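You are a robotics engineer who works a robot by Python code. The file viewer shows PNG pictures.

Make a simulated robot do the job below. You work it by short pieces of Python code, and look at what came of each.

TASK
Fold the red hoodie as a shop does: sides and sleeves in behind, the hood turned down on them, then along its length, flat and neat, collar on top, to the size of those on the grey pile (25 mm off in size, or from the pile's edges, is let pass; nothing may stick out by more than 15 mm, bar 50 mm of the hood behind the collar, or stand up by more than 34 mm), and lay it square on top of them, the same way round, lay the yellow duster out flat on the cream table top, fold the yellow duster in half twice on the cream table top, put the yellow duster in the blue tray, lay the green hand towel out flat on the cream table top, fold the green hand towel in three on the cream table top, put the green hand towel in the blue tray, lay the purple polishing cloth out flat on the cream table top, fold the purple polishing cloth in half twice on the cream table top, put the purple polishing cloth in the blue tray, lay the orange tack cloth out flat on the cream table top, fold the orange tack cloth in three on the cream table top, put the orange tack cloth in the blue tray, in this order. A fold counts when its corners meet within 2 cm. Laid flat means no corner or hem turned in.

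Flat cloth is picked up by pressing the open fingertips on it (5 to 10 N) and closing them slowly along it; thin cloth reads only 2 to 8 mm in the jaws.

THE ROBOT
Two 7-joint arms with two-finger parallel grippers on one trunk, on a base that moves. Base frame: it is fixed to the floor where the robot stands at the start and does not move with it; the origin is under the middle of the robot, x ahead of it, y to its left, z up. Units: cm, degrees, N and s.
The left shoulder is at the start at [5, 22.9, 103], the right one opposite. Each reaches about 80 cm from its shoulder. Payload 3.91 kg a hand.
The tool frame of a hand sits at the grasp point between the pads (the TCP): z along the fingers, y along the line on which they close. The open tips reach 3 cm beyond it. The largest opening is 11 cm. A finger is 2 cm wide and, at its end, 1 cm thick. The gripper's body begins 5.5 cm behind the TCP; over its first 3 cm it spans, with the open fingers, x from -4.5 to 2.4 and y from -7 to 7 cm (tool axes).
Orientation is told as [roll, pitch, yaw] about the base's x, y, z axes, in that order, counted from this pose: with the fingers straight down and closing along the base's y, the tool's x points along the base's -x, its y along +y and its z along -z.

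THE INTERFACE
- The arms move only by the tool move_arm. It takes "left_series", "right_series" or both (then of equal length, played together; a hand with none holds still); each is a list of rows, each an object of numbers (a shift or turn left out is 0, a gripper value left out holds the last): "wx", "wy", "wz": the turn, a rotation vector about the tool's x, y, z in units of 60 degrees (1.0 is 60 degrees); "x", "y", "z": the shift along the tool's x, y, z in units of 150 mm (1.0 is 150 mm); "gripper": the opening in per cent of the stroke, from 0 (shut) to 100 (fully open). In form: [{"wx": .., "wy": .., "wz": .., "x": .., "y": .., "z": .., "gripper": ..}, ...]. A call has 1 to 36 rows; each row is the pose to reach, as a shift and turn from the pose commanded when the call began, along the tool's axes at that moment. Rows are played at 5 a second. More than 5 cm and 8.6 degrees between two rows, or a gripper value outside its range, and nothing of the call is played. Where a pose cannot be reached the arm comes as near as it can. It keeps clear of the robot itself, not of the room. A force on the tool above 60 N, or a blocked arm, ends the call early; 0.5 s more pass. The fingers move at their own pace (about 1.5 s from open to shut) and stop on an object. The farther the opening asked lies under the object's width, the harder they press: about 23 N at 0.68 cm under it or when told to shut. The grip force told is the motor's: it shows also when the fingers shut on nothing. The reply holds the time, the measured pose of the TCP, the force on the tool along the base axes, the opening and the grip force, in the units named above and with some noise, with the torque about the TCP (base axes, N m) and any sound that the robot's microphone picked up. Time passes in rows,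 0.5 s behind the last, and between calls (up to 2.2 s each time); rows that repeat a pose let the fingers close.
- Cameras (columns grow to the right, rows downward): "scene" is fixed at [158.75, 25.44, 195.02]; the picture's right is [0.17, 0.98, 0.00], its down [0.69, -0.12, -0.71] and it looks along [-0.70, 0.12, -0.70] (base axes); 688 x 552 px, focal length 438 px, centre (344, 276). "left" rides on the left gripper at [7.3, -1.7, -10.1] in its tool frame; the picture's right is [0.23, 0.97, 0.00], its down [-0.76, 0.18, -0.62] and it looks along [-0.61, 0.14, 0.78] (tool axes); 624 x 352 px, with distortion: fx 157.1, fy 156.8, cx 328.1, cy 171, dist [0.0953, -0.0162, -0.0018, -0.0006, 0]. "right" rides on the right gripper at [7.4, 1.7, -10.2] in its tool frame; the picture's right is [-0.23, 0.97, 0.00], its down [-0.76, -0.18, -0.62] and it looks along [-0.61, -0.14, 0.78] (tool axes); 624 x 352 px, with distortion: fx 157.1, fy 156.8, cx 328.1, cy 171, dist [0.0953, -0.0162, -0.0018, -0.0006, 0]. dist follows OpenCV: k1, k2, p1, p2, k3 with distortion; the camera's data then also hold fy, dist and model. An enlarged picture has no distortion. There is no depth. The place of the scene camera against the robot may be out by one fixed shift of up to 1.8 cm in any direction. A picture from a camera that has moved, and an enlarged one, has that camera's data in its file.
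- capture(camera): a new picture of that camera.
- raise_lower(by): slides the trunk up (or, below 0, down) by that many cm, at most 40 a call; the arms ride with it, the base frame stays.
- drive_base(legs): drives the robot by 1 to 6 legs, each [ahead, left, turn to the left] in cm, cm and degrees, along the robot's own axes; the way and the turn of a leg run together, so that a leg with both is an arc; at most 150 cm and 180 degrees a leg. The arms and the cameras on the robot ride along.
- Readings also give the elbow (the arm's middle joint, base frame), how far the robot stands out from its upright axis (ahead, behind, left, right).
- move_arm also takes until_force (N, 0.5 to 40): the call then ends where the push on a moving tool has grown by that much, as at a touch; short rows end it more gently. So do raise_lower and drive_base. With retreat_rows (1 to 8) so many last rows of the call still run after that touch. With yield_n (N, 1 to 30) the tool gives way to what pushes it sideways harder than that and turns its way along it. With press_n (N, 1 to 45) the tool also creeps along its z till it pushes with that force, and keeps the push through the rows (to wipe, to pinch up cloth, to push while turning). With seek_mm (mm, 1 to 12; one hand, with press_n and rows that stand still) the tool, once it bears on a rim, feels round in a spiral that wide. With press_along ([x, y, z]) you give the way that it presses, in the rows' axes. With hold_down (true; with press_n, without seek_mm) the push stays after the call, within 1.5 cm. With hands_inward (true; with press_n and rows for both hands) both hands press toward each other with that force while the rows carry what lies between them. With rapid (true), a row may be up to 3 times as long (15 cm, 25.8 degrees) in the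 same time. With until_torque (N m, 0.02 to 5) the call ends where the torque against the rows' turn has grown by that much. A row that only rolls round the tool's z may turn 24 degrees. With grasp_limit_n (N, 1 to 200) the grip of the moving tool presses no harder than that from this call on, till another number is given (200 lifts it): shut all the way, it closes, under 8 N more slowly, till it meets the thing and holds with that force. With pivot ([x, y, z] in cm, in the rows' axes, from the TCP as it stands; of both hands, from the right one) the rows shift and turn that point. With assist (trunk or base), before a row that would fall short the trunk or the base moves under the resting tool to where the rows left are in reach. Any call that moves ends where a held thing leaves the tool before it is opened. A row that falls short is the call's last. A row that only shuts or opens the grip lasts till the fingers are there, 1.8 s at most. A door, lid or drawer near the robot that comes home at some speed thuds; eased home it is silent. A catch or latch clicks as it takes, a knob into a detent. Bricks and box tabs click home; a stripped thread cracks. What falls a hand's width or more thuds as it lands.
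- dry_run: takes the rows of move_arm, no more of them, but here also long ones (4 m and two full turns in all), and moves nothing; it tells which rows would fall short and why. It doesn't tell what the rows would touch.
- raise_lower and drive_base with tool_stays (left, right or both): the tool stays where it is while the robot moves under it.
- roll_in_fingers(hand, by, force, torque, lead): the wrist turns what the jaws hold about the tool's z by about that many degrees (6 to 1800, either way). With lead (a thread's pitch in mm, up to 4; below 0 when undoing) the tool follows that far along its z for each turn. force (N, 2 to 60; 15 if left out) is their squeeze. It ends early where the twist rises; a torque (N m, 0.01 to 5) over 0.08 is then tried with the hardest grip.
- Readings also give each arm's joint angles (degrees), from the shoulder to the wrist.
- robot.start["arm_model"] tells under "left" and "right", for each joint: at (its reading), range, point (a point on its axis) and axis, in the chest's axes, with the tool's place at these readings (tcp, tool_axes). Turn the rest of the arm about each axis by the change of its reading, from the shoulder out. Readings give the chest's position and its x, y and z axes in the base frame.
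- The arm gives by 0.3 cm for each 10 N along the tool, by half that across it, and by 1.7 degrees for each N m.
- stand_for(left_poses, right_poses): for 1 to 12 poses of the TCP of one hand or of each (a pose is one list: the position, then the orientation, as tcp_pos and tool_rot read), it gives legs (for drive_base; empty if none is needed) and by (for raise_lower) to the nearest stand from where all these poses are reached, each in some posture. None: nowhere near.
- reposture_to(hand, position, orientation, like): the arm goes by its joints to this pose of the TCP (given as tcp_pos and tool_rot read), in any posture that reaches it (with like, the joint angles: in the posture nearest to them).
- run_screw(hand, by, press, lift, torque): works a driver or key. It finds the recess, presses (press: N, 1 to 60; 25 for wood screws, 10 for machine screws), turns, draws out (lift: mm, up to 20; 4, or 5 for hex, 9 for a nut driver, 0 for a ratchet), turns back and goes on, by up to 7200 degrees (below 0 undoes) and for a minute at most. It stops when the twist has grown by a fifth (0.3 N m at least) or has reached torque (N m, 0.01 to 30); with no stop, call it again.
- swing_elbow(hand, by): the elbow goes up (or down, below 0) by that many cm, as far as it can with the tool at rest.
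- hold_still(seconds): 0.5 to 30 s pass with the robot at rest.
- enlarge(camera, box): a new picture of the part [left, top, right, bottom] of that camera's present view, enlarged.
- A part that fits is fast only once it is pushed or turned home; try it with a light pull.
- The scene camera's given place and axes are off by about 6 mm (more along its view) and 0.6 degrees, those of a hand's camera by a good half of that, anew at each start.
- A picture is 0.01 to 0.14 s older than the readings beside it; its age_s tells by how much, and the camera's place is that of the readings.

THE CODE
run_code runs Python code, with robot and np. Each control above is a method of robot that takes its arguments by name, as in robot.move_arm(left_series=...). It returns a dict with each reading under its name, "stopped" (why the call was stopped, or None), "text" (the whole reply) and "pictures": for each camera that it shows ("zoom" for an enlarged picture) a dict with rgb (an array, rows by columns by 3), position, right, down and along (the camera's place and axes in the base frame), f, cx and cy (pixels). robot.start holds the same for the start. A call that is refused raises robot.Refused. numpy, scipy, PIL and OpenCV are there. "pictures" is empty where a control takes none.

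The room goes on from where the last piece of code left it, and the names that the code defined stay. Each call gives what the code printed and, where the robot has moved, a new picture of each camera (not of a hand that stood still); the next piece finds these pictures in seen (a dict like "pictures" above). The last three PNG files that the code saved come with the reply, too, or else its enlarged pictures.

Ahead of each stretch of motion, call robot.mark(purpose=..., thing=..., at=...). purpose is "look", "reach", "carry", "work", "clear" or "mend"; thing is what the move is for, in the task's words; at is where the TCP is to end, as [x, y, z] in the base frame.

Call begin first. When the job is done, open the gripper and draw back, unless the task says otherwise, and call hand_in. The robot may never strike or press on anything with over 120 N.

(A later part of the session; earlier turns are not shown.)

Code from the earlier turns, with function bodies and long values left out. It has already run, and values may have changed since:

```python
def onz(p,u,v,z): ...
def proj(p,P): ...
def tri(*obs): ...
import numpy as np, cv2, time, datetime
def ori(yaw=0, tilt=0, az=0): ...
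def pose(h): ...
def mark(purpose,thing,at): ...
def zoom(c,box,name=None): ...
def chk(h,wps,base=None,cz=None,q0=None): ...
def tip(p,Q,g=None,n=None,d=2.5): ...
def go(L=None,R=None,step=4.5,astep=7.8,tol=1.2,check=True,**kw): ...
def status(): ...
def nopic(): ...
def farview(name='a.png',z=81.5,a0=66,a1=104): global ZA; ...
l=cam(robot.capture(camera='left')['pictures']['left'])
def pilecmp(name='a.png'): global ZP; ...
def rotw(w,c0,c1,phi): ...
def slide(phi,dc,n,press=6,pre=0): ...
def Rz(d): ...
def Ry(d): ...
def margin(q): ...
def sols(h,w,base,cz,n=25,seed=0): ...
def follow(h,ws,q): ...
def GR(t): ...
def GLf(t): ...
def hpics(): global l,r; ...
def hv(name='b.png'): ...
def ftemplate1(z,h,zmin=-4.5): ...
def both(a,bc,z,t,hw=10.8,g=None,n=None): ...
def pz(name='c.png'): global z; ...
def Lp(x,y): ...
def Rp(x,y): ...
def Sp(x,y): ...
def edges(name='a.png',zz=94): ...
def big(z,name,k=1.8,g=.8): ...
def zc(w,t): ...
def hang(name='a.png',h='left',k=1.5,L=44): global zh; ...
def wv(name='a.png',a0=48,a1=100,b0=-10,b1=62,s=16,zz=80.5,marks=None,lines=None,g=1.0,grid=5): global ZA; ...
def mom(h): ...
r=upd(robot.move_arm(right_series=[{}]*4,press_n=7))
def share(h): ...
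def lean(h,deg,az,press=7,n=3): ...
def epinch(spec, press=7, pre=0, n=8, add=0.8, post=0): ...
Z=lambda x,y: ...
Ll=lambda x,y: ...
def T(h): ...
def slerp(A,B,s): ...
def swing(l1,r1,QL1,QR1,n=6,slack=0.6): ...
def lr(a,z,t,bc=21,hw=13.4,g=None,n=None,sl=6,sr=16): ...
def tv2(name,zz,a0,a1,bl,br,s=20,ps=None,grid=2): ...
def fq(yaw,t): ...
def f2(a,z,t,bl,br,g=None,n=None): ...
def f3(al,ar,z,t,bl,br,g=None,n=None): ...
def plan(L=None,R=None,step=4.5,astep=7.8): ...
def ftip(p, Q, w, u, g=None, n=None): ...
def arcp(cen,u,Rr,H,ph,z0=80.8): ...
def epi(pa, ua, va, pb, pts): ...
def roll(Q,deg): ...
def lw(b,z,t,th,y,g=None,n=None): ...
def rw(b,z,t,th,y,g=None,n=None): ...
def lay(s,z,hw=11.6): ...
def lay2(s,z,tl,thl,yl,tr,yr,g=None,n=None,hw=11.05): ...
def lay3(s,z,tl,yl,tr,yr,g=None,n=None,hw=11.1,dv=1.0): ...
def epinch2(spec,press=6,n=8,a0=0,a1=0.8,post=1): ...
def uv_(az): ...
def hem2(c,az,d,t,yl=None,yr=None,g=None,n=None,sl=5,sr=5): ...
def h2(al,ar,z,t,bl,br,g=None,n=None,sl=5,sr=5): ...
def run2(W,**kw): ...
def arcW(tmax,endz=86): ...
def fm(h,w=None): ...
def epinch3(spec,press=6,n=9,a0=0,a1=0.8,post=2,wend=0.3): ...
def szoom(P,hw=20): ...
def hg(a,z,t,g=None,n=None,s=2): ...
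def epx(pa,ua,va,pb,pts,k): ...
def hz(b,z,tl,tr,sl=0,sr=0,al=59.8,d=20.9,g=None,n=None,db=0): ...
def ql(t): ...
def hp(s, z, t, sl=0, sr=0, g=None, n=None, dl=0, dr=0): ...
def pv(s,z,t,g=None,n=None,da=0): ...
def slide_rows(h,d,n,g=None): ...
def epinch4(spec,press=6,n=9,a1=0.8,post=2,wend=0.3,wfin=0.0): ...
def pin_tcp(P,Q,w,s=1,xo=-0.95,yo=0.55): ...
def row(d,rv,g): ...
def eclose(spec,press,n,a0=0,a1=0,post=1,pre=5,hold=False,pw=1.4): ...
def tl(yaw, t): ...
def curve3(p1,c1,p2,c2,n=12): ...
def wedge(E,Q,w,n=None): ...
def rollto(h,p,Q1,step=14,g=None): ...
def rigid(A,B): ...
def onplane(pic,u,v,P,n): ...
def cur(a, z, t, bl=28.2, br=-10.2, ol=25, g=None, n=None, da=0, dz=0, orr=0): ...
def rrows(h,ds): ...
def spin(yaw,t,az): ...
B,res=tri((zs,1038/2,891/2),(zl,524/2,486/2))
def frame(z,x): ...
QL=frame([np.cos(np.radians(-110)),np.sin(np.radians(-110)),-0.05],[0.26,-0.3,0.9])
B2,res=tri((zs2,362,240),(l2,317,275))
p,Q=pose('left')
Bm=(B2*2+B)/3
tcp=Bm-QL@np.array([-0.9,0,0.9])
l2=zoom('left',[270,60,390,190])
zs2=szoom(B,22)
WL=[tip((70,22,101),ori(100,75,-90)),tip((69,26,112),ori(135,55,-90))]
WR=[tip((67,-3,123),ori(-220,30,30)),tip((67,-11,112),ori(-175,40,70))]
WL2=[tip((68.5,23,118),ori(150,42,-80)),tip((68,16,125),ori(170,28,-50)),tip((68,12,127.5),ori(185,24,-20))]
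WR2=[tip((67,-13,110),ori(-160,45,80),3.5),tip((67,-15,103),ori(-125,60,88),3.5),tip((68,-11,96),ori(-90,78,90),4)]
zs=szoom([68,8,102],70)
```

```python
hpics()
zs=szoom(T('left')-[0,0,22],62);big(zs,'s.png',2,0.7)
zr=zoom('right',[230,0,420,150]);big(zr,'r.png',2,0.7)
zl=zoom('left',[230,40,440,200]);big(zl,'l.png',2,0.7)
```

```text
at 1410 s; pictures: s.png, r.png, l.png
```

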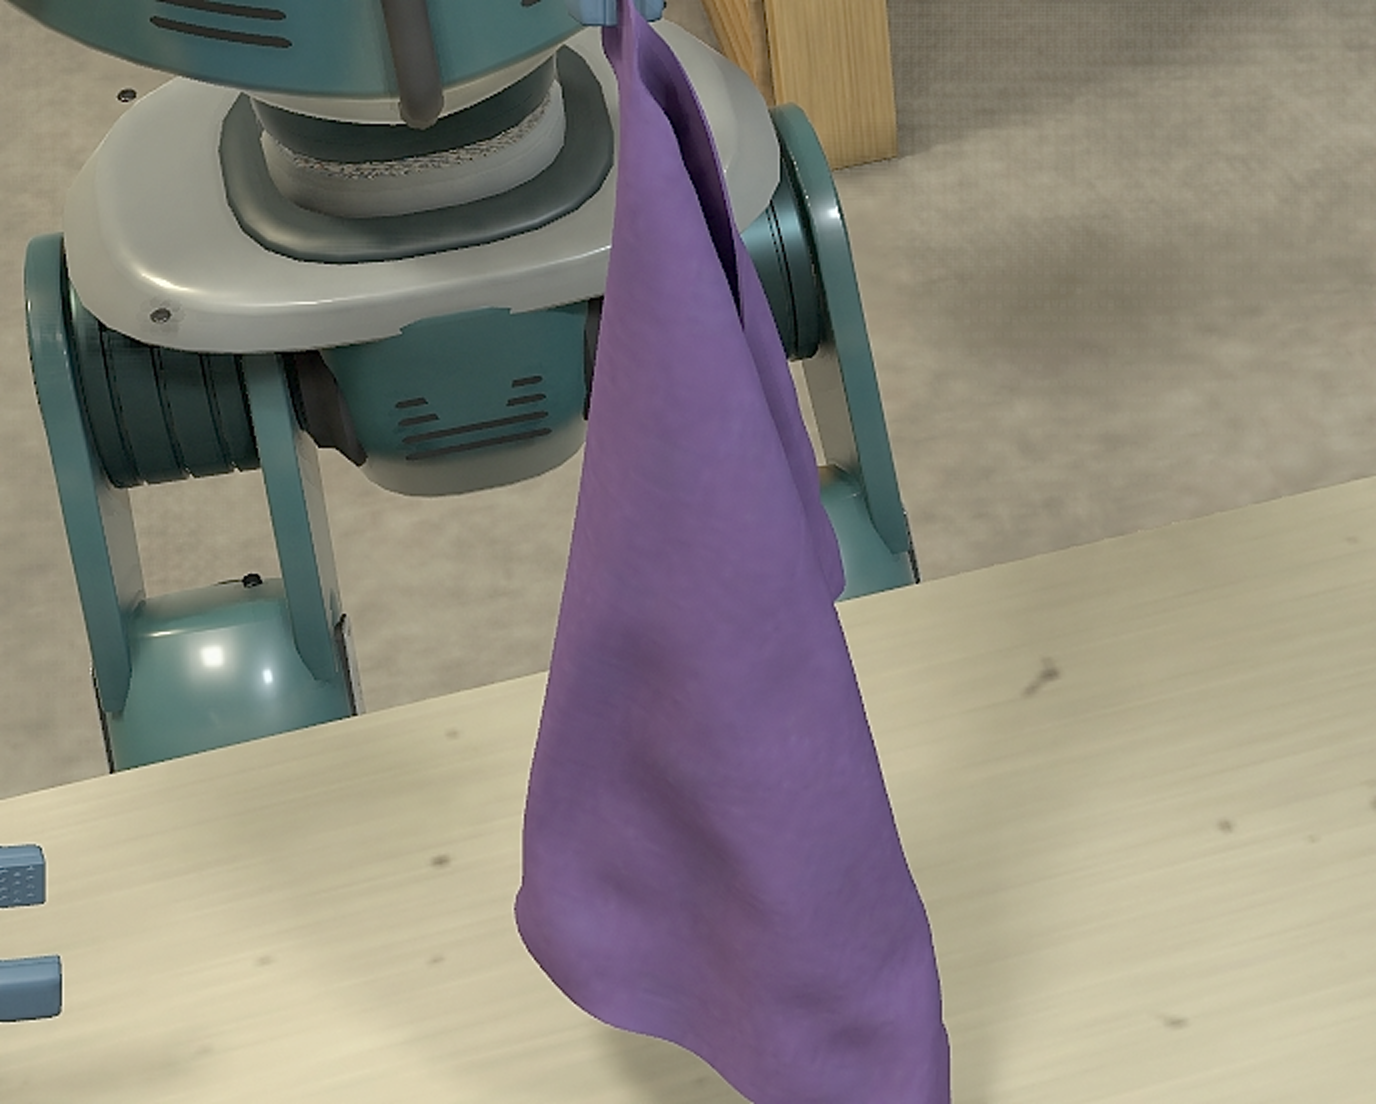

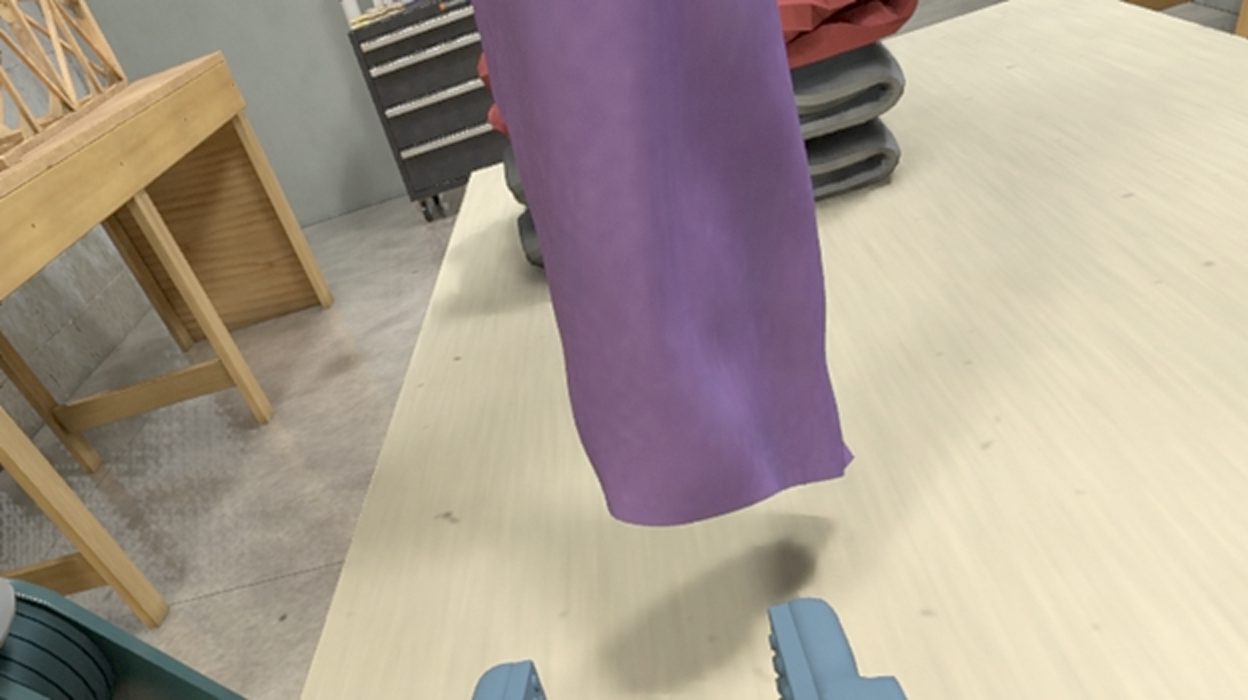

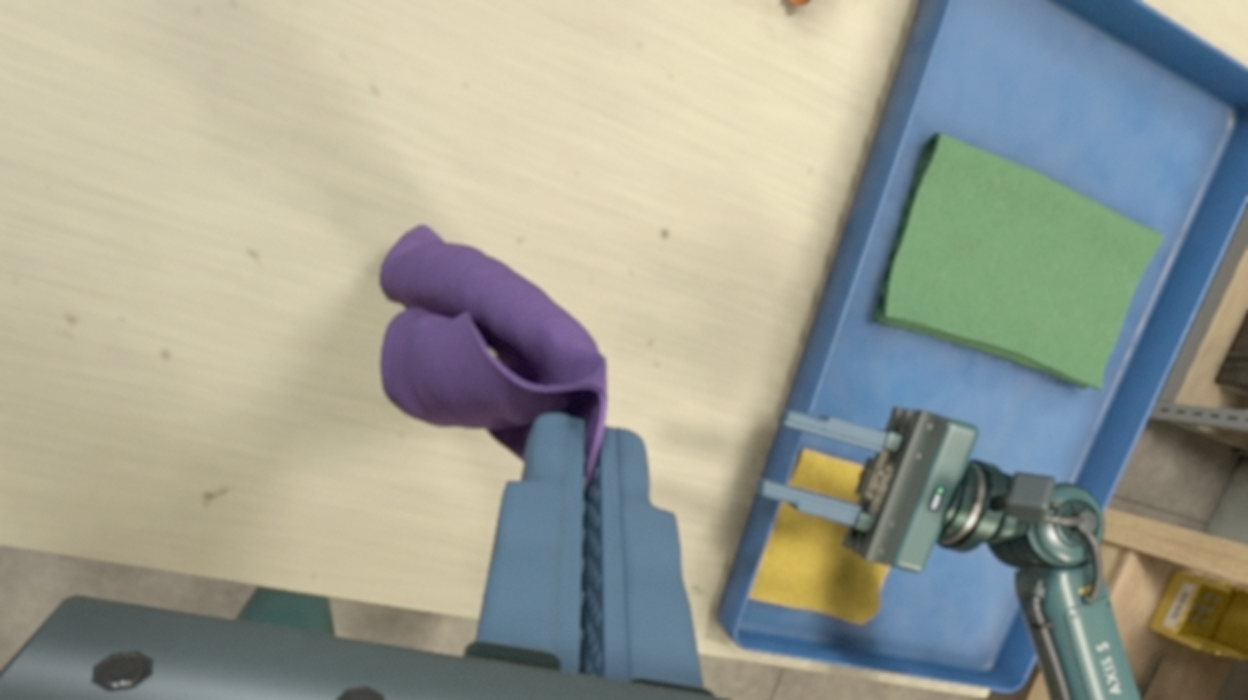

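```python
WL=[tip((68,12,128.5),ori(120,24,-20)),tip((68,12,129),ori(60,25,-20))]
chk('left',WL)
go(L=WL,astep=8)
status()
```

```text
l [ 67.  12. 131.] [136  26 -84  95 -66  97  17] err 0.0 elbow [ 54.  42. 137.]
l [ 67.  12. 131.] [131  25 -78  95 -70 101 -42] err 0.0 elbow [ 56.  42. 136.]
L tip [ 68.   12.1 128.8] z [ 0.39 -0.15 -0.91] y [-0.78  0.47 -0.41] w 0.2 F [0.5 0.3 0.1] q [131, 26, -77, 95, -70, 101, -42]
R tip [ 68.1 -11.2  95.8] z [ 0.01  0.98 -0.21] y [ 1.   -0.01  0.  ] w 4.0 F [-0.7  0.6 -0.7] q [72, 69, -97, 97, -12, 60, -108]
base [27.6  8.8 -2.6] chest 116.31 t 1413.8 | 15:02
at 1414 s; pictures: scene, left
```

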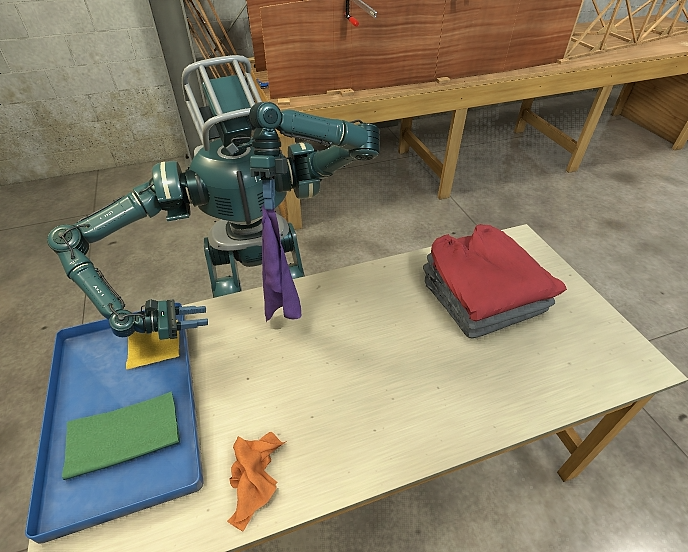

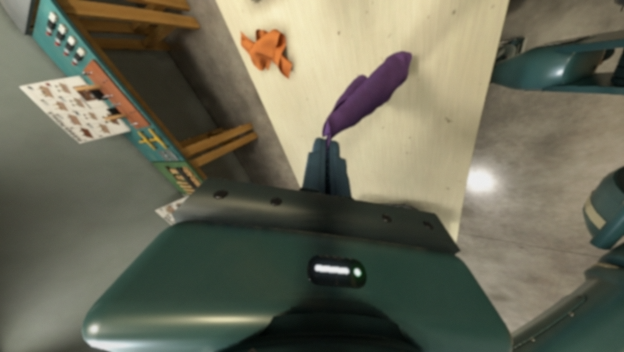

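```python
hpics()
zs=szoom(T('left')-[0,0,24],66);big(zs,'s.png',2,0.7)
zr=zoom('right',[230,0,420,150]);big(zr,'r.png',2,0.7)
```

```text
at 1415 s; pictures: s.png, r.png
```

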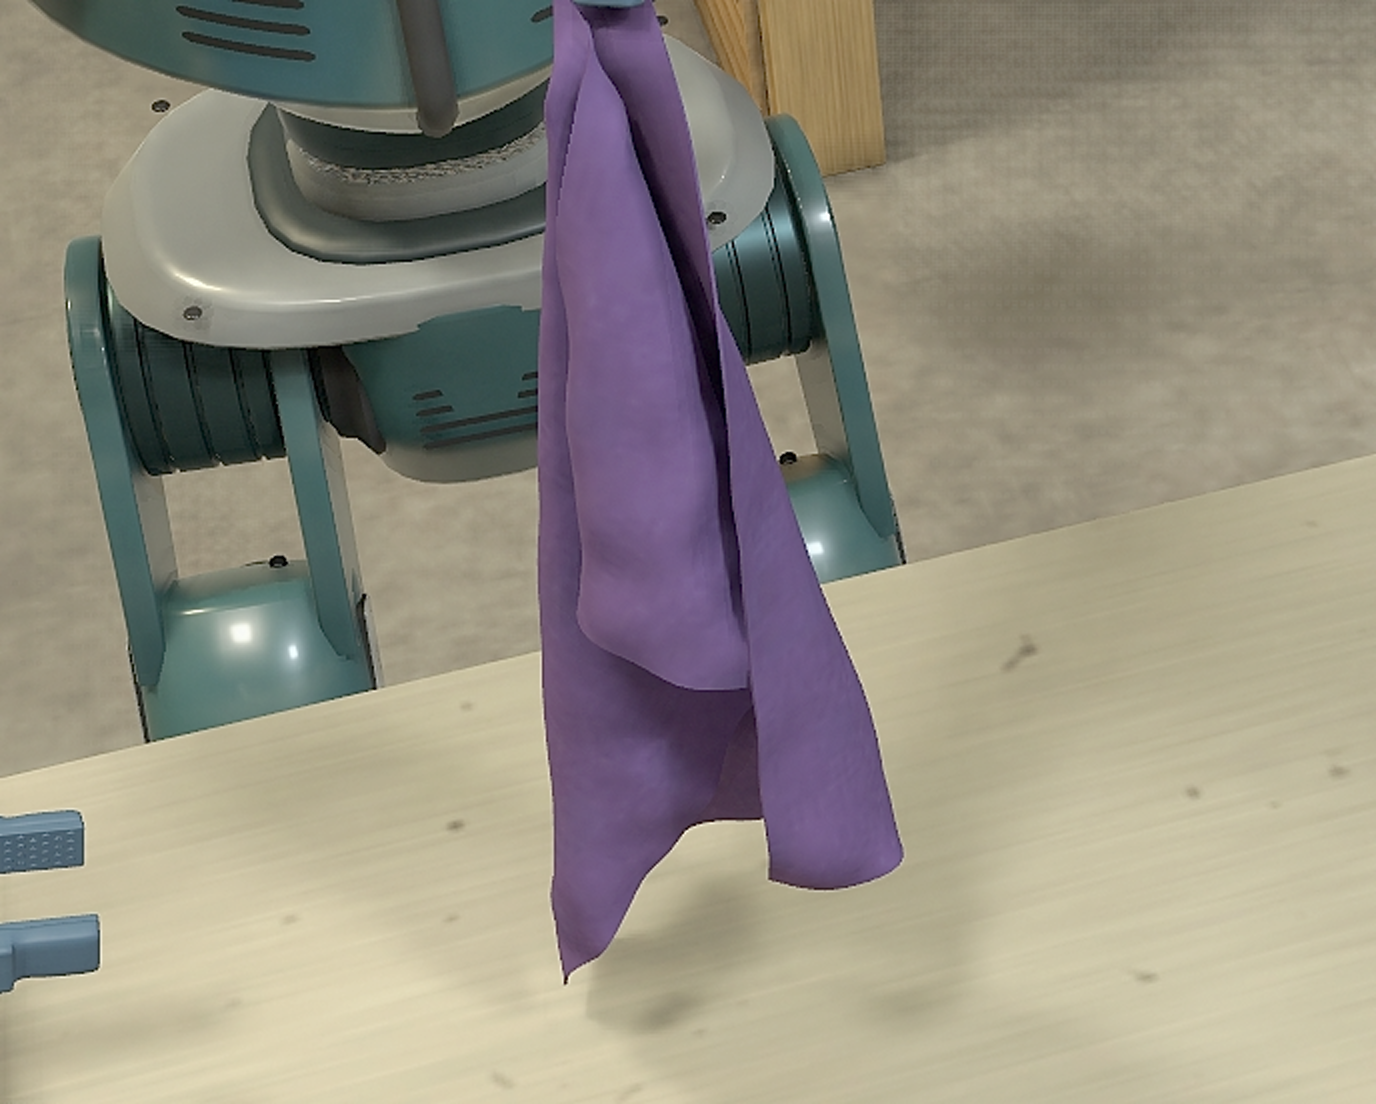

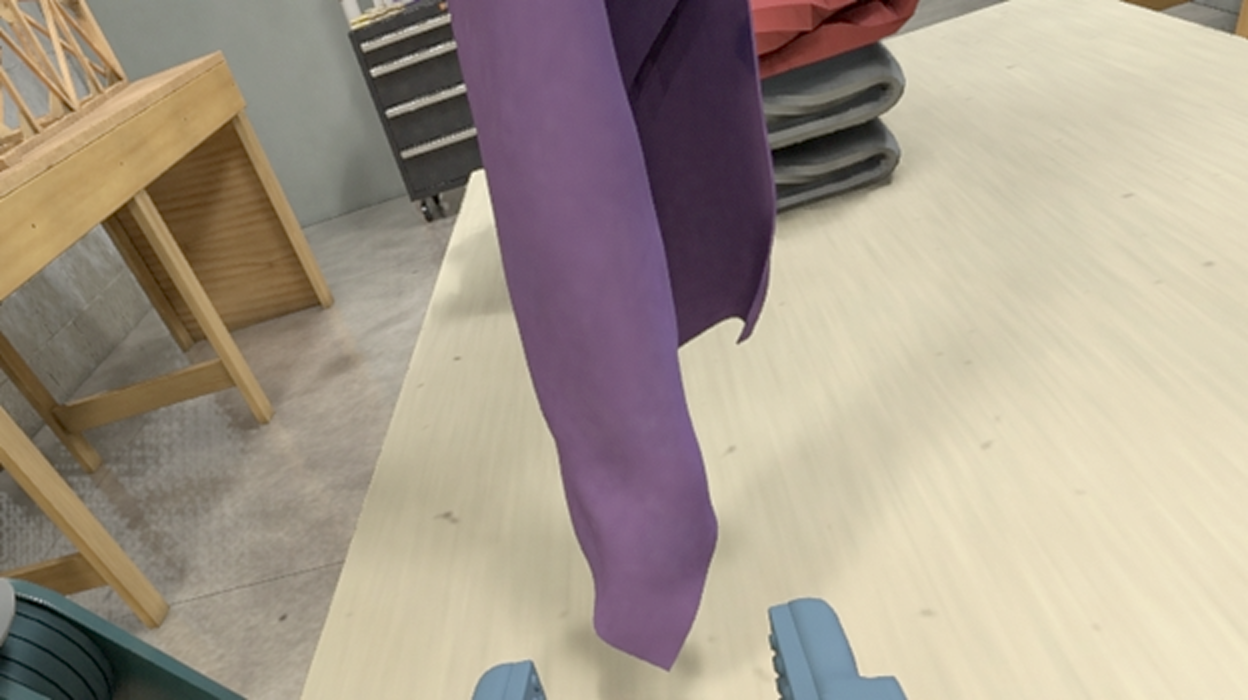

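```python
c,res=tri((zs,770/2,880/2),(zr,740/2,343/2));print(c,res,np.linalg.norm(c-T('left')))
print('diag',tri((zs,566/2,983/2),(zr,668/2,670/2)))
QR=ori(-90-8,84,82)
tcp=c-QR@np.array([-0.9,0,0.9])
mark('mend','purple polishing cloth',tcp)
W=[(tcp-QR[:,2]*6.5,QR,3.6,None),(tcp,QR,None,None)];chk('right',W)
```

```text
[72.44904033 12.45615519 92.09955239] [0.13, 0.13] 37.02273475409978
diag (array([67.03944506,  4.72673444, 82.82078854]), [0.15, 0.15])
r [71.  5. 94.] [  61   45  -90  100   -6   28 -114] err 0.0 elbow [ 51. -36. 105.]
r [72. 12. 93.] [  61   35  -90   95   -6   22 -114] err 0.0 elbow [ 54. -31. 103.]
at 1415 s; pictures: none, as the robot has not moved
```

```python
QR=ori(-90+7,84,97)
tcp=c-QR@np.array([-0.9,0,0.9])
go(R=[(tcp-QR[:,2]*5,QR,4,None)])
status();hpics();r2=zoom('right',[270,60,390,180]);big(r2,'r.png',2,0.7);print(proj(r2,c)*2)
zs2=szoom(c,26);big(zs2,'s.png',1,0.7);print(proj(zs2,c))
```

```text
L tip [ 68.   12.1 128.9] z [ 0.39 -0.15 -0.91] y [-0.78  0.47 -0.41] w 0.2 F [-0.5  0.7 -0.6] q [131, 26, -77, 94, -70, 101, -42]
R tip [72.8  9.5 93.3] z [-0.13  0.99 -0.11] y [ 0.99  0.13 -0.  ] w 4.0 F [ 0.9 -0.3 -0.6] q [69, 35, -96, 82, -6, 49, -111]
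base [27.6  8.8 -2.6] chest 116.11 t 1416.0 | 15:03
[640.95657163 470.98948668]
[352.50294002 284.07337325]
at 1416 s; pictures: scene, right, r.png, s.png
```

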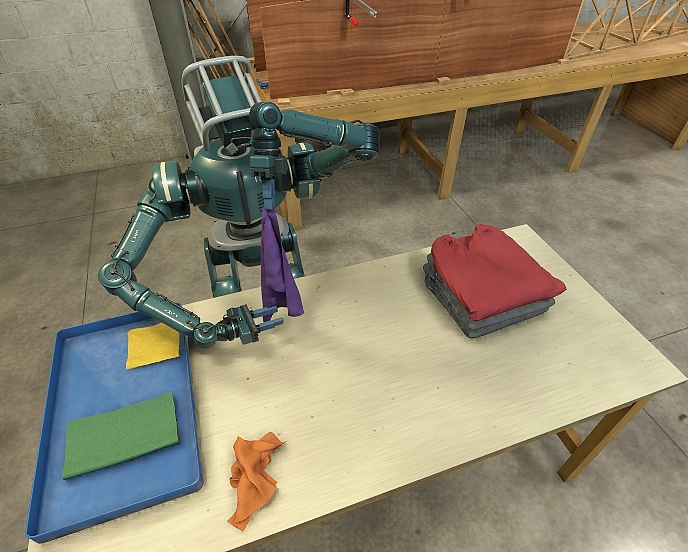

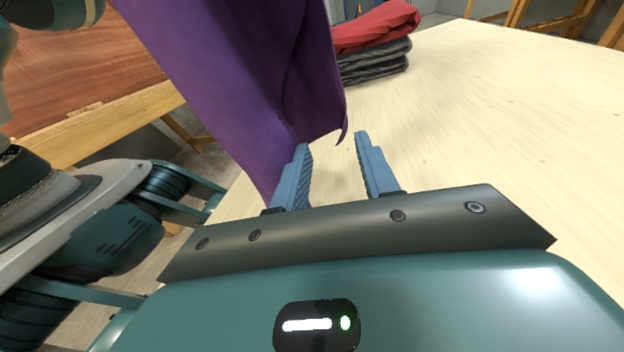

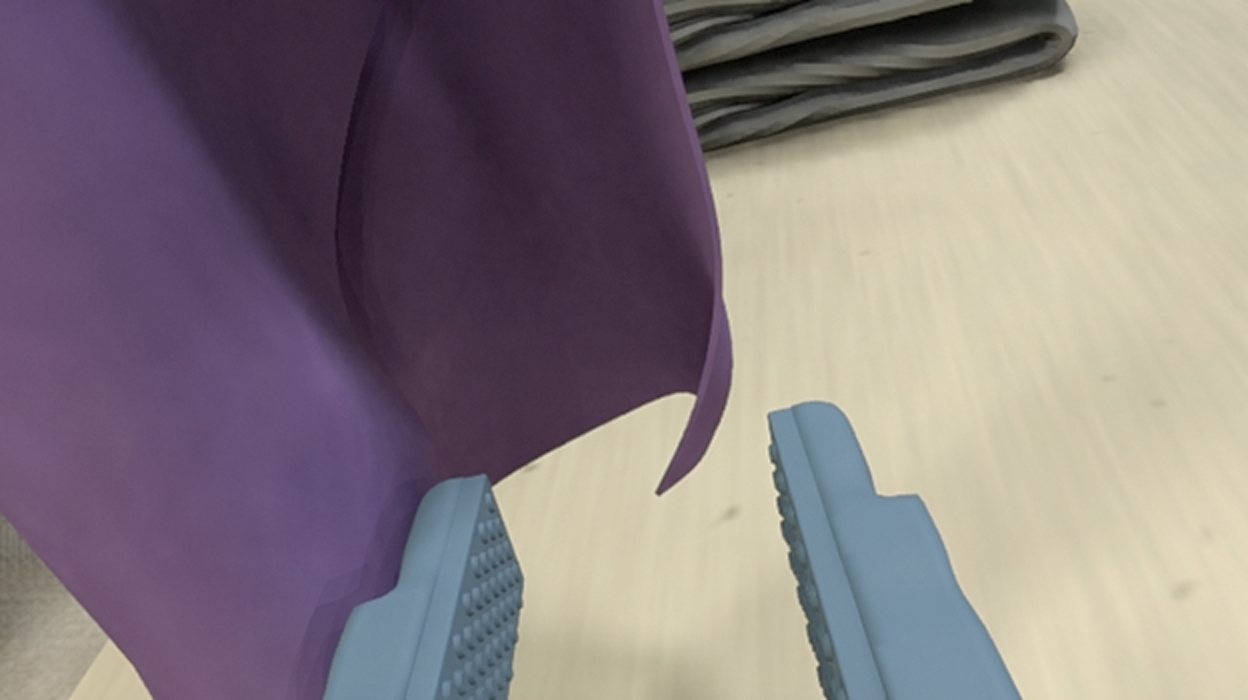

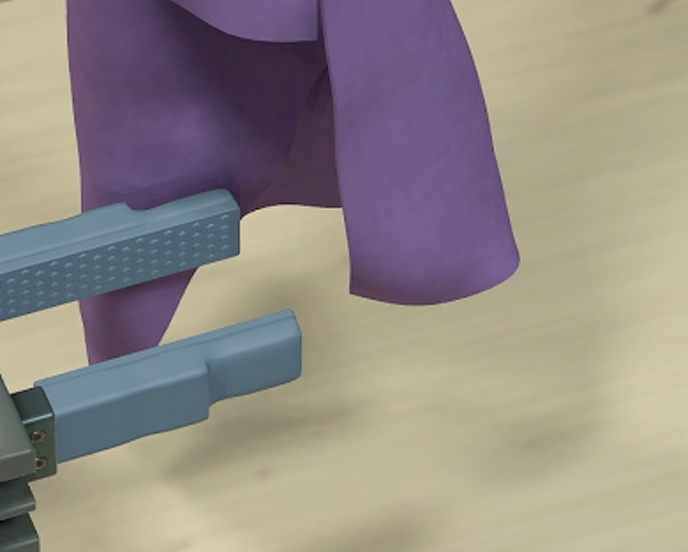

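```python
c2,res=tri((zs2,350,293),(r2,657/2,494/2));print(c2,res)
tcp=c2-QR@np.array([-0.9,-0.5,0.8])
go(R=[(tcp,QR,4,None),(None,None,0,8)],step=2.5)
status();hpics();r2=zoom('right',[270,60,390,190]);big(r2,'r.png',2,0.7)
zs2=szoom(c,26);big(zs2,'s.png',1,0.7)
```

```text
[72.60152538 12.30384719 91.74392627] [0.11, 0.11]
L tip [ 68.   12.1 128.9] z [ 0.39 -0.15 -0.91] y [-0.78  0.47 -0.41] w 0.2 F [-0.3  1.1  0.2] q [131, 26, -77, 94, -70, 101, -42]
R tip [72.8 14.  92.4] z [-0.12  0.99 -0.1 ] y [0.99 0.12 0.  ] w 0.19 F [ 0.3 -0.  -0.3] q [67, 28, -95, 80, -7, 45, -111]
base [27.6  8.8 -2.6] chest 116.11 t 1419.2 | 15:04
at 1420 s; pictures: scene, right, r.png, s.png
```

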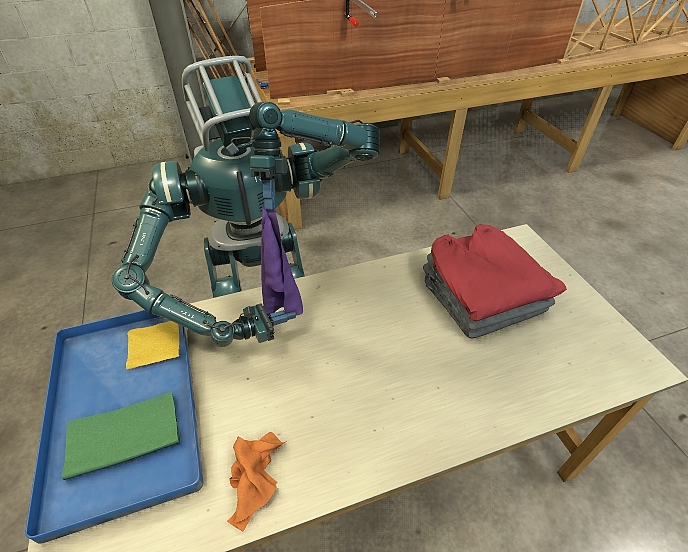

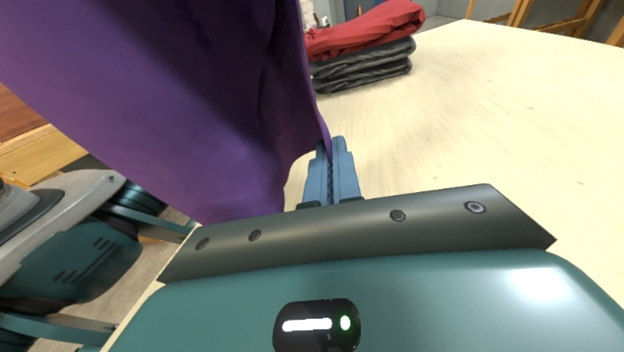

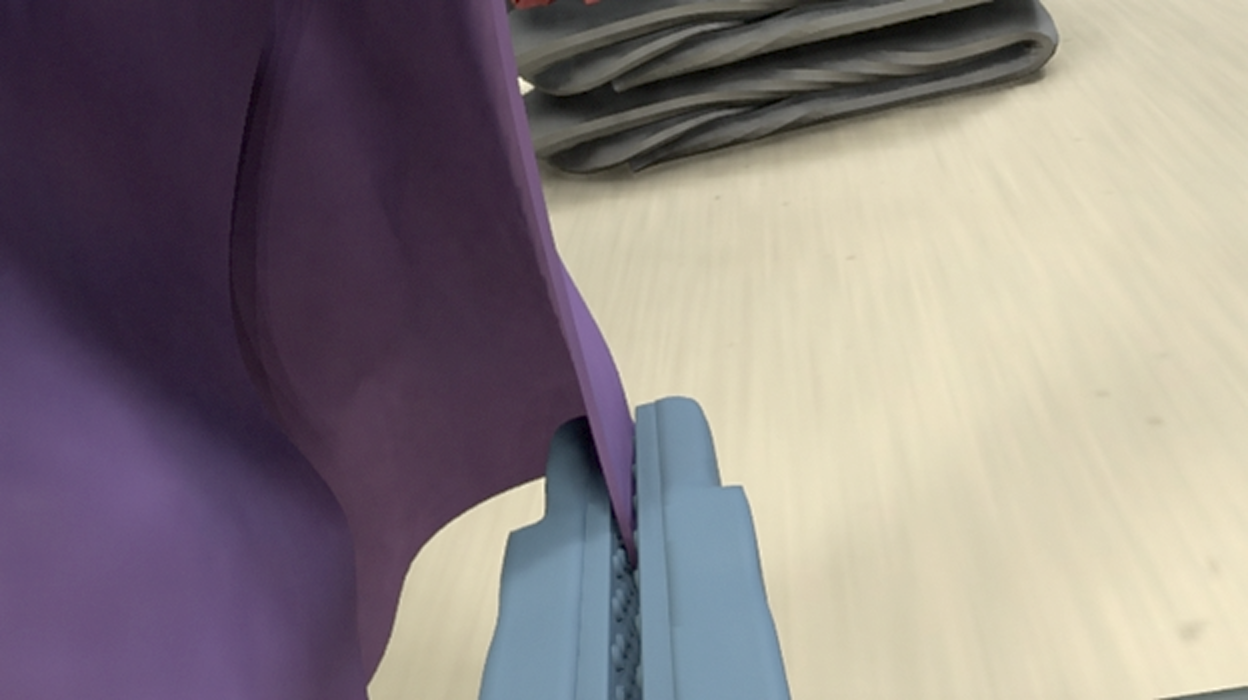

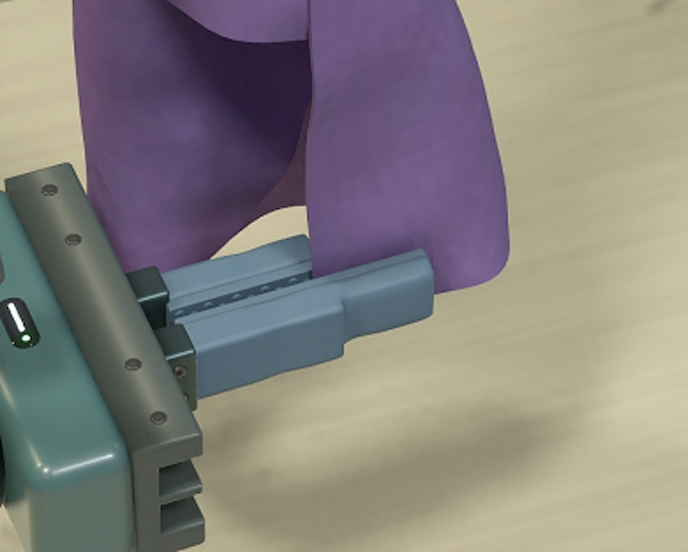

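```python
PL=np.array([-0.9,0,3.0])
def cur2(a,z,tr,yl,tl_,bl=26.5,br=-9,g=None,n=None,da=0,dz=0,fl=0):
    QL=Ry(-fl)@ori(yl,tl_,-90);QR=Ry(-tr)@ori(-90,0,90)
    return (np.array([a+da,bl,z+dz])-QL@PL,QL,g,n),(np.array([a,br,z]),QR,g,n)
E=cur2(70,110,12,-22,20,fl=8)
WL=[tip((68.5,18,123),ori(25,24,-40)),tip((69,23.5,116),ori(-5,22,-60)),E[0]]
WR=[tip((71,4,97),ori(-88,62,90)),tip((70.5,-4,103),ori(-90,30,75)),E[1]]
chk('left',WL);chk('right',WR)
mark('work','purple polishing cloth',E[1][0])
go(L=WL,R=WR,astep=7)
status();hpics()
zs=szoom([68,9,98],75);big(zs,'s.png',2,0.8)
```

```text
l [ 68.  19. 125.] [119  41 -73 107 -70  97 -79] err 0.0 elbow [ 56.  50. 129.]
l [ 69.  24. 118.] [ 107   55  -71  113  -69   93 -117] err 0.0 elbow [ 53.  55. 123.]
l [ 69.  28. 113.] [  99   63  -73  116  -71   89 -143] err 0.0 elbow [ 51.  57. 119.]
r [71.  2. 98.] [  97   47 -115  105  -21   33  -87] err 0.0 elbow [ 53. -37. 118.]
r [ 70.  -5. 105.] [ 140   38 -143  115  -37   38  -57] err 0.0 elbow [ 48. -33. 134.]
r [ 70  -9 110] [ 153   26 -144  113  -51   55  -40] err 0.0 elbow [ 46. -27. 141.]
L tip [ 69.1  26.9 110.4] z [ 0.13 -0.34 -0.93] y [ 0.41  0.87 -0.26] w 0.2 F [-0.1 -0.6 -0.4] q [98, 63, -71, 116, -72, 90, -143]
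R tip [ 70.5  -9.1 107.7] z [ 0.2  -0.   -0.98] y [ 0.98 -0.01  0.2 ] w 0.19 F [-0.5  0.7  0.2] q [140, 36, -127, 113, -65, 69, -30]
base [27.6  8.8 -2.6] chest 116.44 t 1423.1 | 15:04
at 1424 s; pictures: scene, right, left, s.png
```

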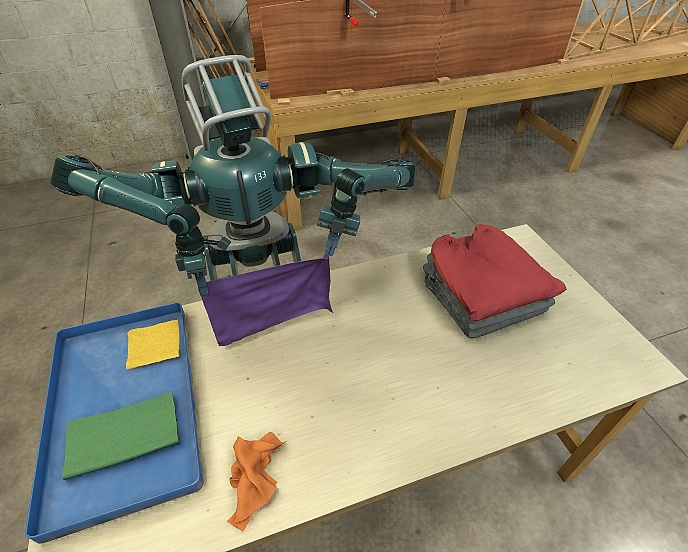

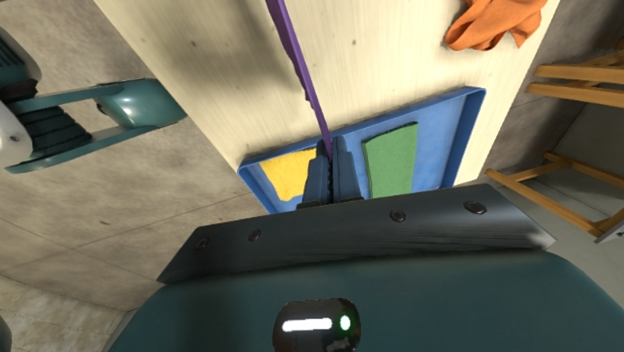

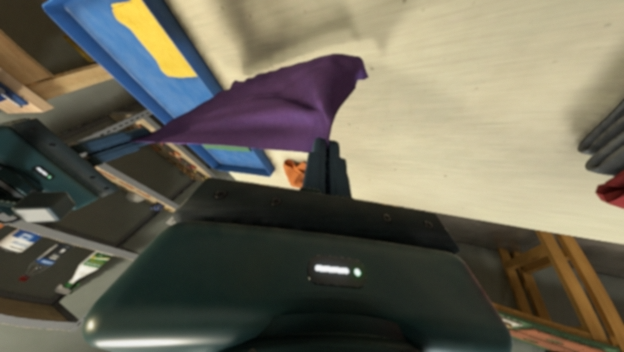

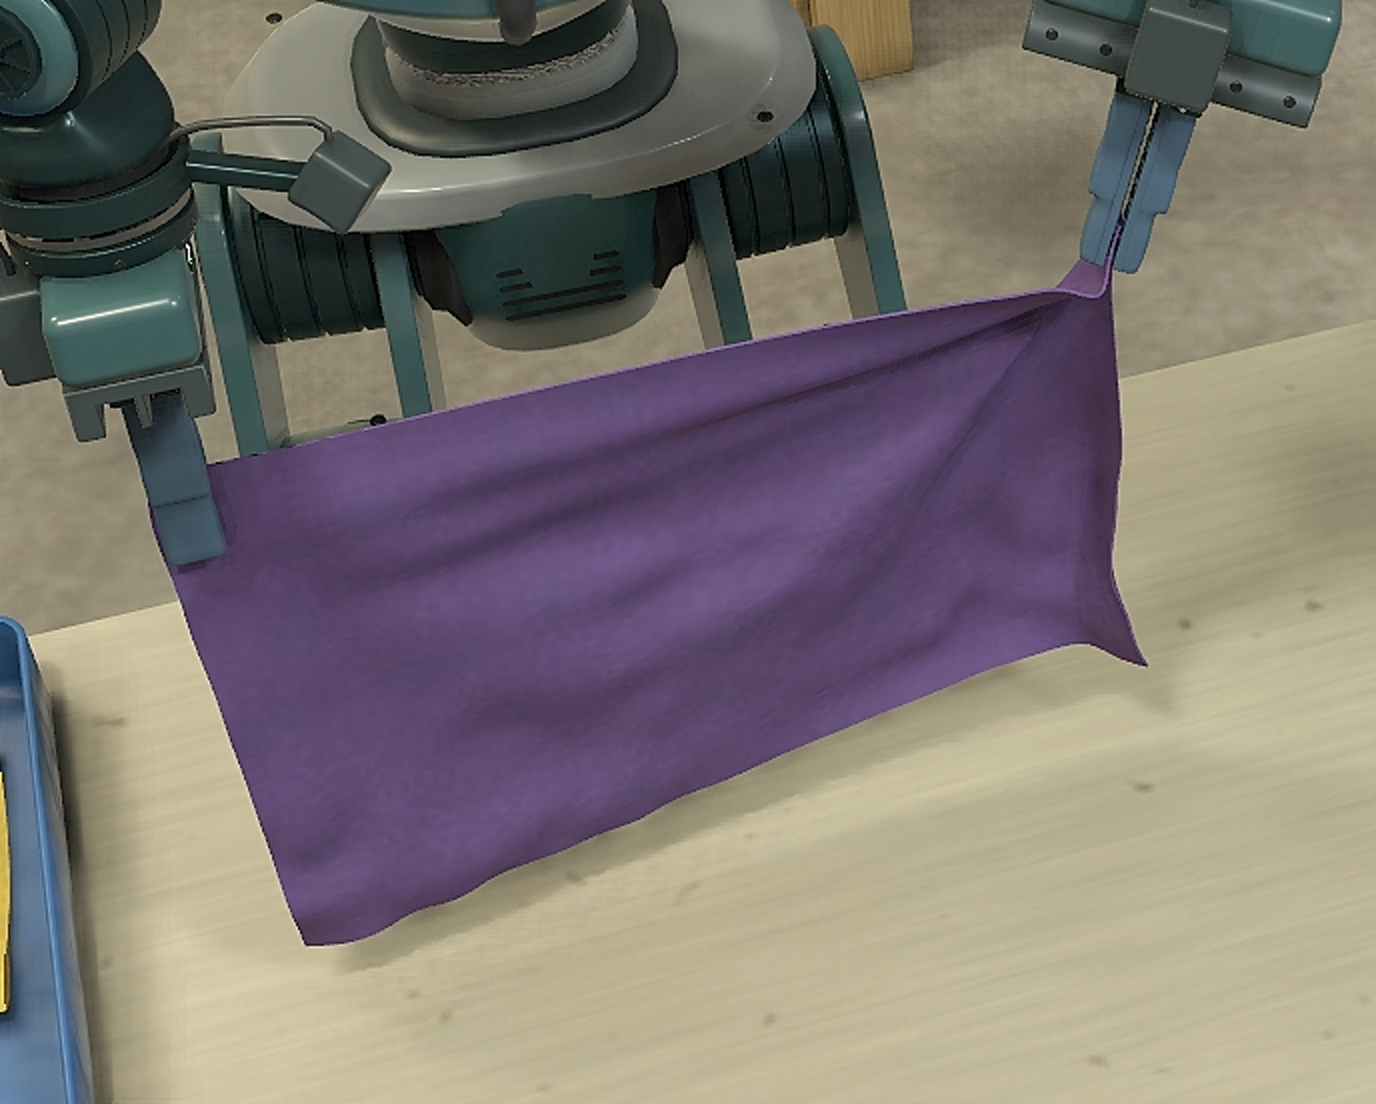

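```python
def c2_(a,z,tr,yl=-22,tl_=20,fl=None,**k): return cur2(a,z,tr,yl,tl_,fl=tr if fl is None else fl,**k)
W=[c2_(86,109.5,14,yl=-15),c2_(84.5,107.3,14,yl=-15),c2_(80,104.8,14,yl=-18),c2_(73,99.5,12),c2_(66.5,93.5,6)]
W2=[c2_(69,93,0,yl=-15),c2_(74,89.5,-8,yl=-8,fl=0),c2_(78.5,86,-14,yl=-3,fl=0,tl_=25),cur2(80.5,84,-15,0,28)]
chk('left',[w[0] for w in W+W2]);chk('right',[w[1] for w in W+W2])
chk('right',[tip((74,25,81),ori(0,3,-90)),tip((74,-7,82.3),ori(0,40,90))])
```

```text
l [ 84.  28. 112.] [  96   46  -76   84  -81   86 -156] err 0.0 elbow [ 58.  51. 119.]
l [ 83.  28. 110.] [  94   49  -76   89  -82   83 -153] err 0.0 elbow [ 57.  53. 118.]
l [ 79.  28. 107.] [  91   56  -77  103  -83   80 -151] err 0.0 elbow [ 54.  55. 117.]
l [ 72.  28. 102.] [  86   65  -79  119  -87   74 -148] err 0.0 elbow [ 50.  58. 116.]
l [65. 28. 96.] [  80   71  -84  129  -90   69 -143] err 0.0 elbow [ 47.  60. 114.]
l [68. 28. 96.] [  80   65  -84  119  -84   73 -141] err 0.0 elbow [ 50.  58. 114.]
l [73. 28. 92.] [  77   58  -86  106  -85   71 -140] err 0.0 elbow [ 53.  56. 113.]
l [78. 28. 89.] [  73   53  -85   92  -81   66 -147] err 0.0 elbow [ 54.  54. 111.]
l [80. 28. 87.] [  70   50  -84   84  -77   64 -151] err 0.0 elbow [ 55.  53. 109.]
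r [ 86.  -9. 110.] [ 123   22 -124   74  -64   70  -51] err 0.0 elbow [ 57. -26. 131.]
r [ 84.  -9. 107.] [ 123   24 -126   80  -66   67  -47] err 0.0 elbow [ 56. -27. 131.]
r [ 80.  -9. 105.] [ 126   29 -129   94  -70   62  -39] err 0.0 elbow [ 55. -29. 132.]
r [ 73.  -9. 100.] [ 127   33 -133  111  -78   56  -26] err 0.0 elbow [ 53. -31. 132.]
r [66. -9. 94.] [ 123   33 -138  121  -85   52  -16] err 0.0 elbow [ 54. -31. 130.]
r [69 -9 93] [ 118   32 -134  111  -75   57  -28] err 0.0 elbow [ 56. -31. 128.]
r [74. -9. 90.] [ 107   26 -130   90  -66   64  -42] err 0.0 elbow [ 59. -28. 123.]
r [78. -9. 86.] [  96   19 -127   67  -60   72  -55] err 0.0 elbow [ 61. -24. 119.]
r [80. -9. 84.] [  91   15 -126   56  -58   74  -60] err 0.0 elbow [ 62. -22. 116.]
r [74. 25. 83.] [  71  -20  -90   48 -109   83 -113] err 2.5 elbow [ 59.  -3. 107.]
r [74. -9. 84.] [  48   46  -61   89  -82   65 -155] err 0.0 elbow [ 48. -36. 102.]
at 1424 s; pictures: none, as the robot has not moved
```

```python
mark('work','purple polishing cloth',W[-1][1][0])
run2(W[:1]);run2(W[1:],step=2.2)
status();hpics()
wv('a.png',56,96,-16,36,s=20,zz=80.3,grid=2)
big(l,'l.png',1,0.9);big(r,'r.png',1,0.9)
```

```text
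L tip [65.7 26.8 93.9] z [ 0.1  -0.35 -0.93] y [ 0.41  0.87 -0.28] w 0.2 F [0.8 0.3 0.1] q [78, 71, -82, 129, -90, 69, -144]
R tip [66.9 -9.1 91.1] z [ 0.1   0.01 -0.99] y [0.99 0.   0.1 ] w 0.19 F [-0.8  0.6 -0.2] q [115, 39, -127, 120, -89, 61, -16]
base [27.6  8.8 -2.6] chest 116.42 t 1431.2 | 15:05
at 1431 s; pictures: scene, right, left, a.png, l.png, r.png
```

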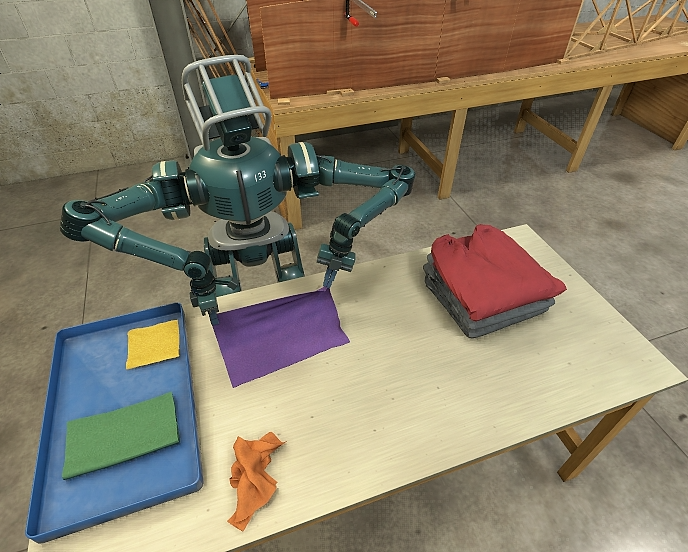

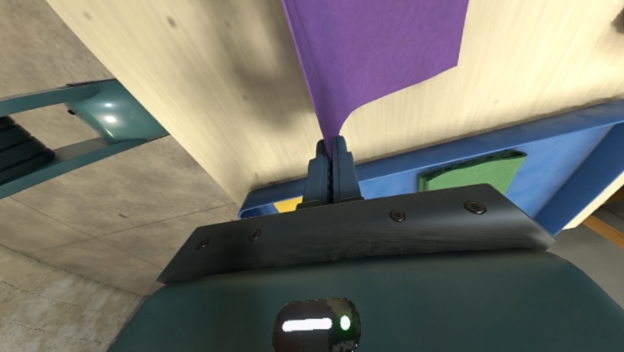

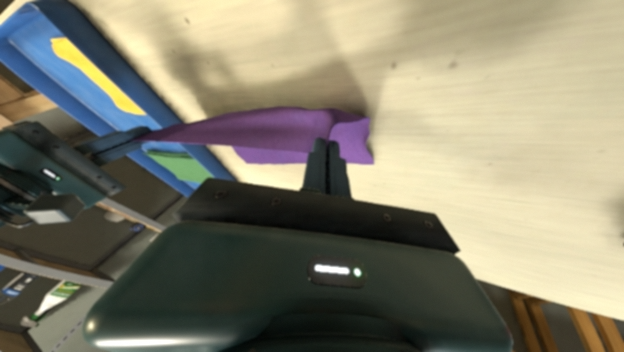

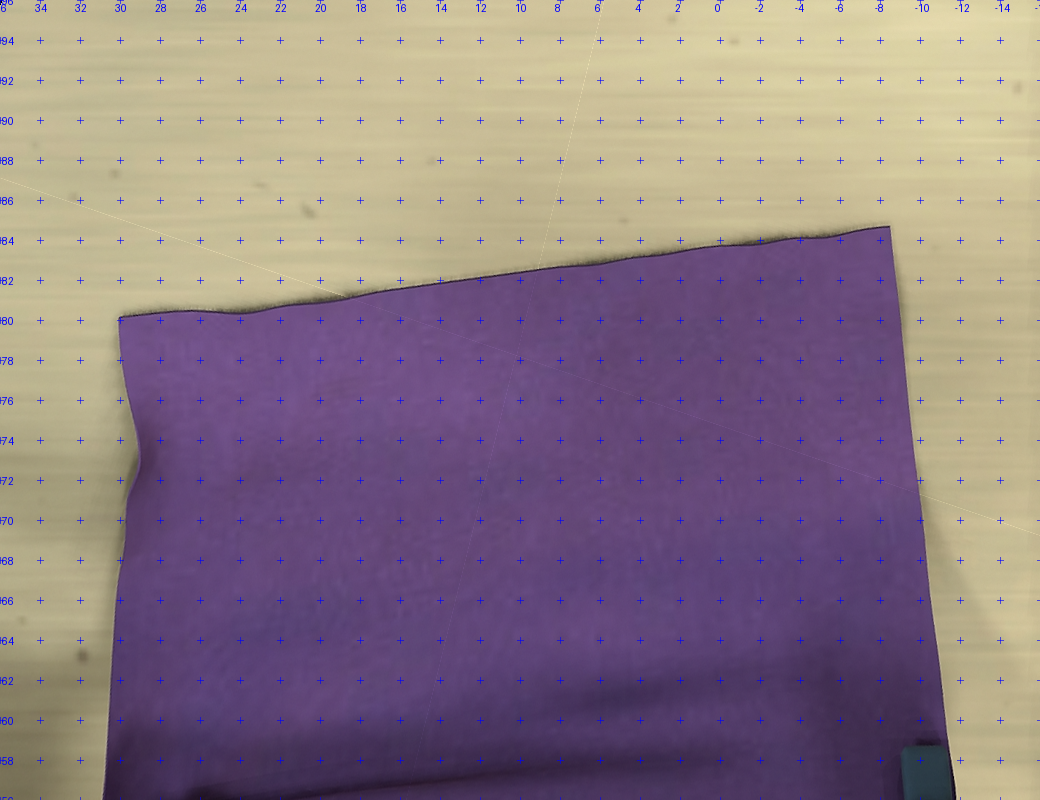

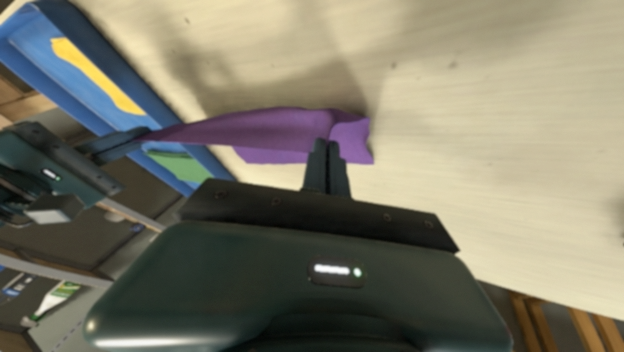

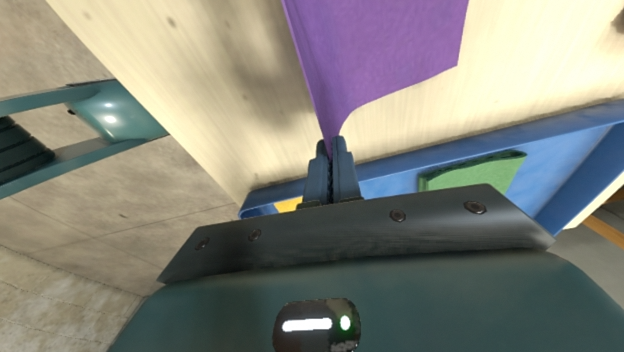

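```python
print('r sees corner',onz(r,459,65,80.3).round(1),'l sees',onz(l,374,163,80.3).round(1))
R7=Rz(6.7)
def cf(pl,pr,tr,yl,tl_,g=None,n=None):
    QL=R7@ori(yl,tl_,-90);QR=R7@Ry(-tr)@ori(-90,0,90)
    return (np.array(pl,float)-QL@PL,QL,g,n),(np.array(pr,float)-QR@np.array([0,0,3.]),QR,g,n)
W=[cf((68.5,26.8,93),(71,-8.8,90.3),-2,-20,20),cf((72.8,27.1,90.3),(75.5,-8.4,88.3),-10,-12,22),cf((77,27.4,86.3),(78.8,-8.1,85),-16,-4,26),cf((79.2,27.6,83.6),(80.4,-7.9,82.8),-18,0,28)]
chk('left',[w[0] for w in W]);chk('right',[w[1] for w in W])
mark('work','purple polishing cloth',W[-1][1][0])
run2(W,step=2)
status();hpics()
wv('a.png',58,94,-16,36,s=20,zz=80.5,grid=2)
tv2('t.png',80.5,62,92,(18,38),(-16,4),s=24)
```

```text
r sees corner [85.3 -8.3 80.3] l sees [79.4 29.1 80.3]
l [68. 28. 96.] [  78   67  -82  122  -86   72 -138] err 0.0 elbow [ 49.  59. 114.]
l [72. 28. 93.] [  75   63  -83  111  -86   68 -137] err 0.0 elbow [ 51.  57. 113.]
l [76. 29. 89.] [  71   58  -83   99  -83   63 -140] err 0.0 elbow [ 52.  56. 111.]
l [78. 29. 86.] [  68   55  -83   91  -81   60 -142] err 0.0 elbow [ 53.  55. 109.]
r [71. -9. 93.] [ 109   35 -123  104  -77   67  -37] err 0.0 elbow [ 56. -32. 124.]
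r [76. -8. 91.] [ 102   26 -120   83  -69   75  -50] err 0.0 elbow [ 59. -28. 121.]
r [80. -8. 88.] [  93   17 -119   62  -65   81  -61] err 0.0 elbow [ 62. -23. 117.]
r [81. -8. 86.] [  88   11 -118   49  -64   84  -67] err 0.0 elbow [ 62. -20. 115.]
L tip [78.4 27.8 83.9] z [ 0.06 -0.47 -0.88] y [-0.11  0.88 -0.47] w 0.2 F [ 0.1 -0.6 -0.7] q [68, 55, -84, 90, -80, 60, -143]
R tip [80.6 -7.7 83.2] z [-0.3  -0.04 -0.95] y [ 0.95  0.11 -0.3 ] w 0.19 F [0.3 0.7 0.7] q [88, 11, -119, 49, -63, 83, -67]
base [27.6  8.8 -2.6] chest 116.4 t 1434.4 | 15:06
at 1434 s; pictures: scene, right, left, a.png, t.png
```

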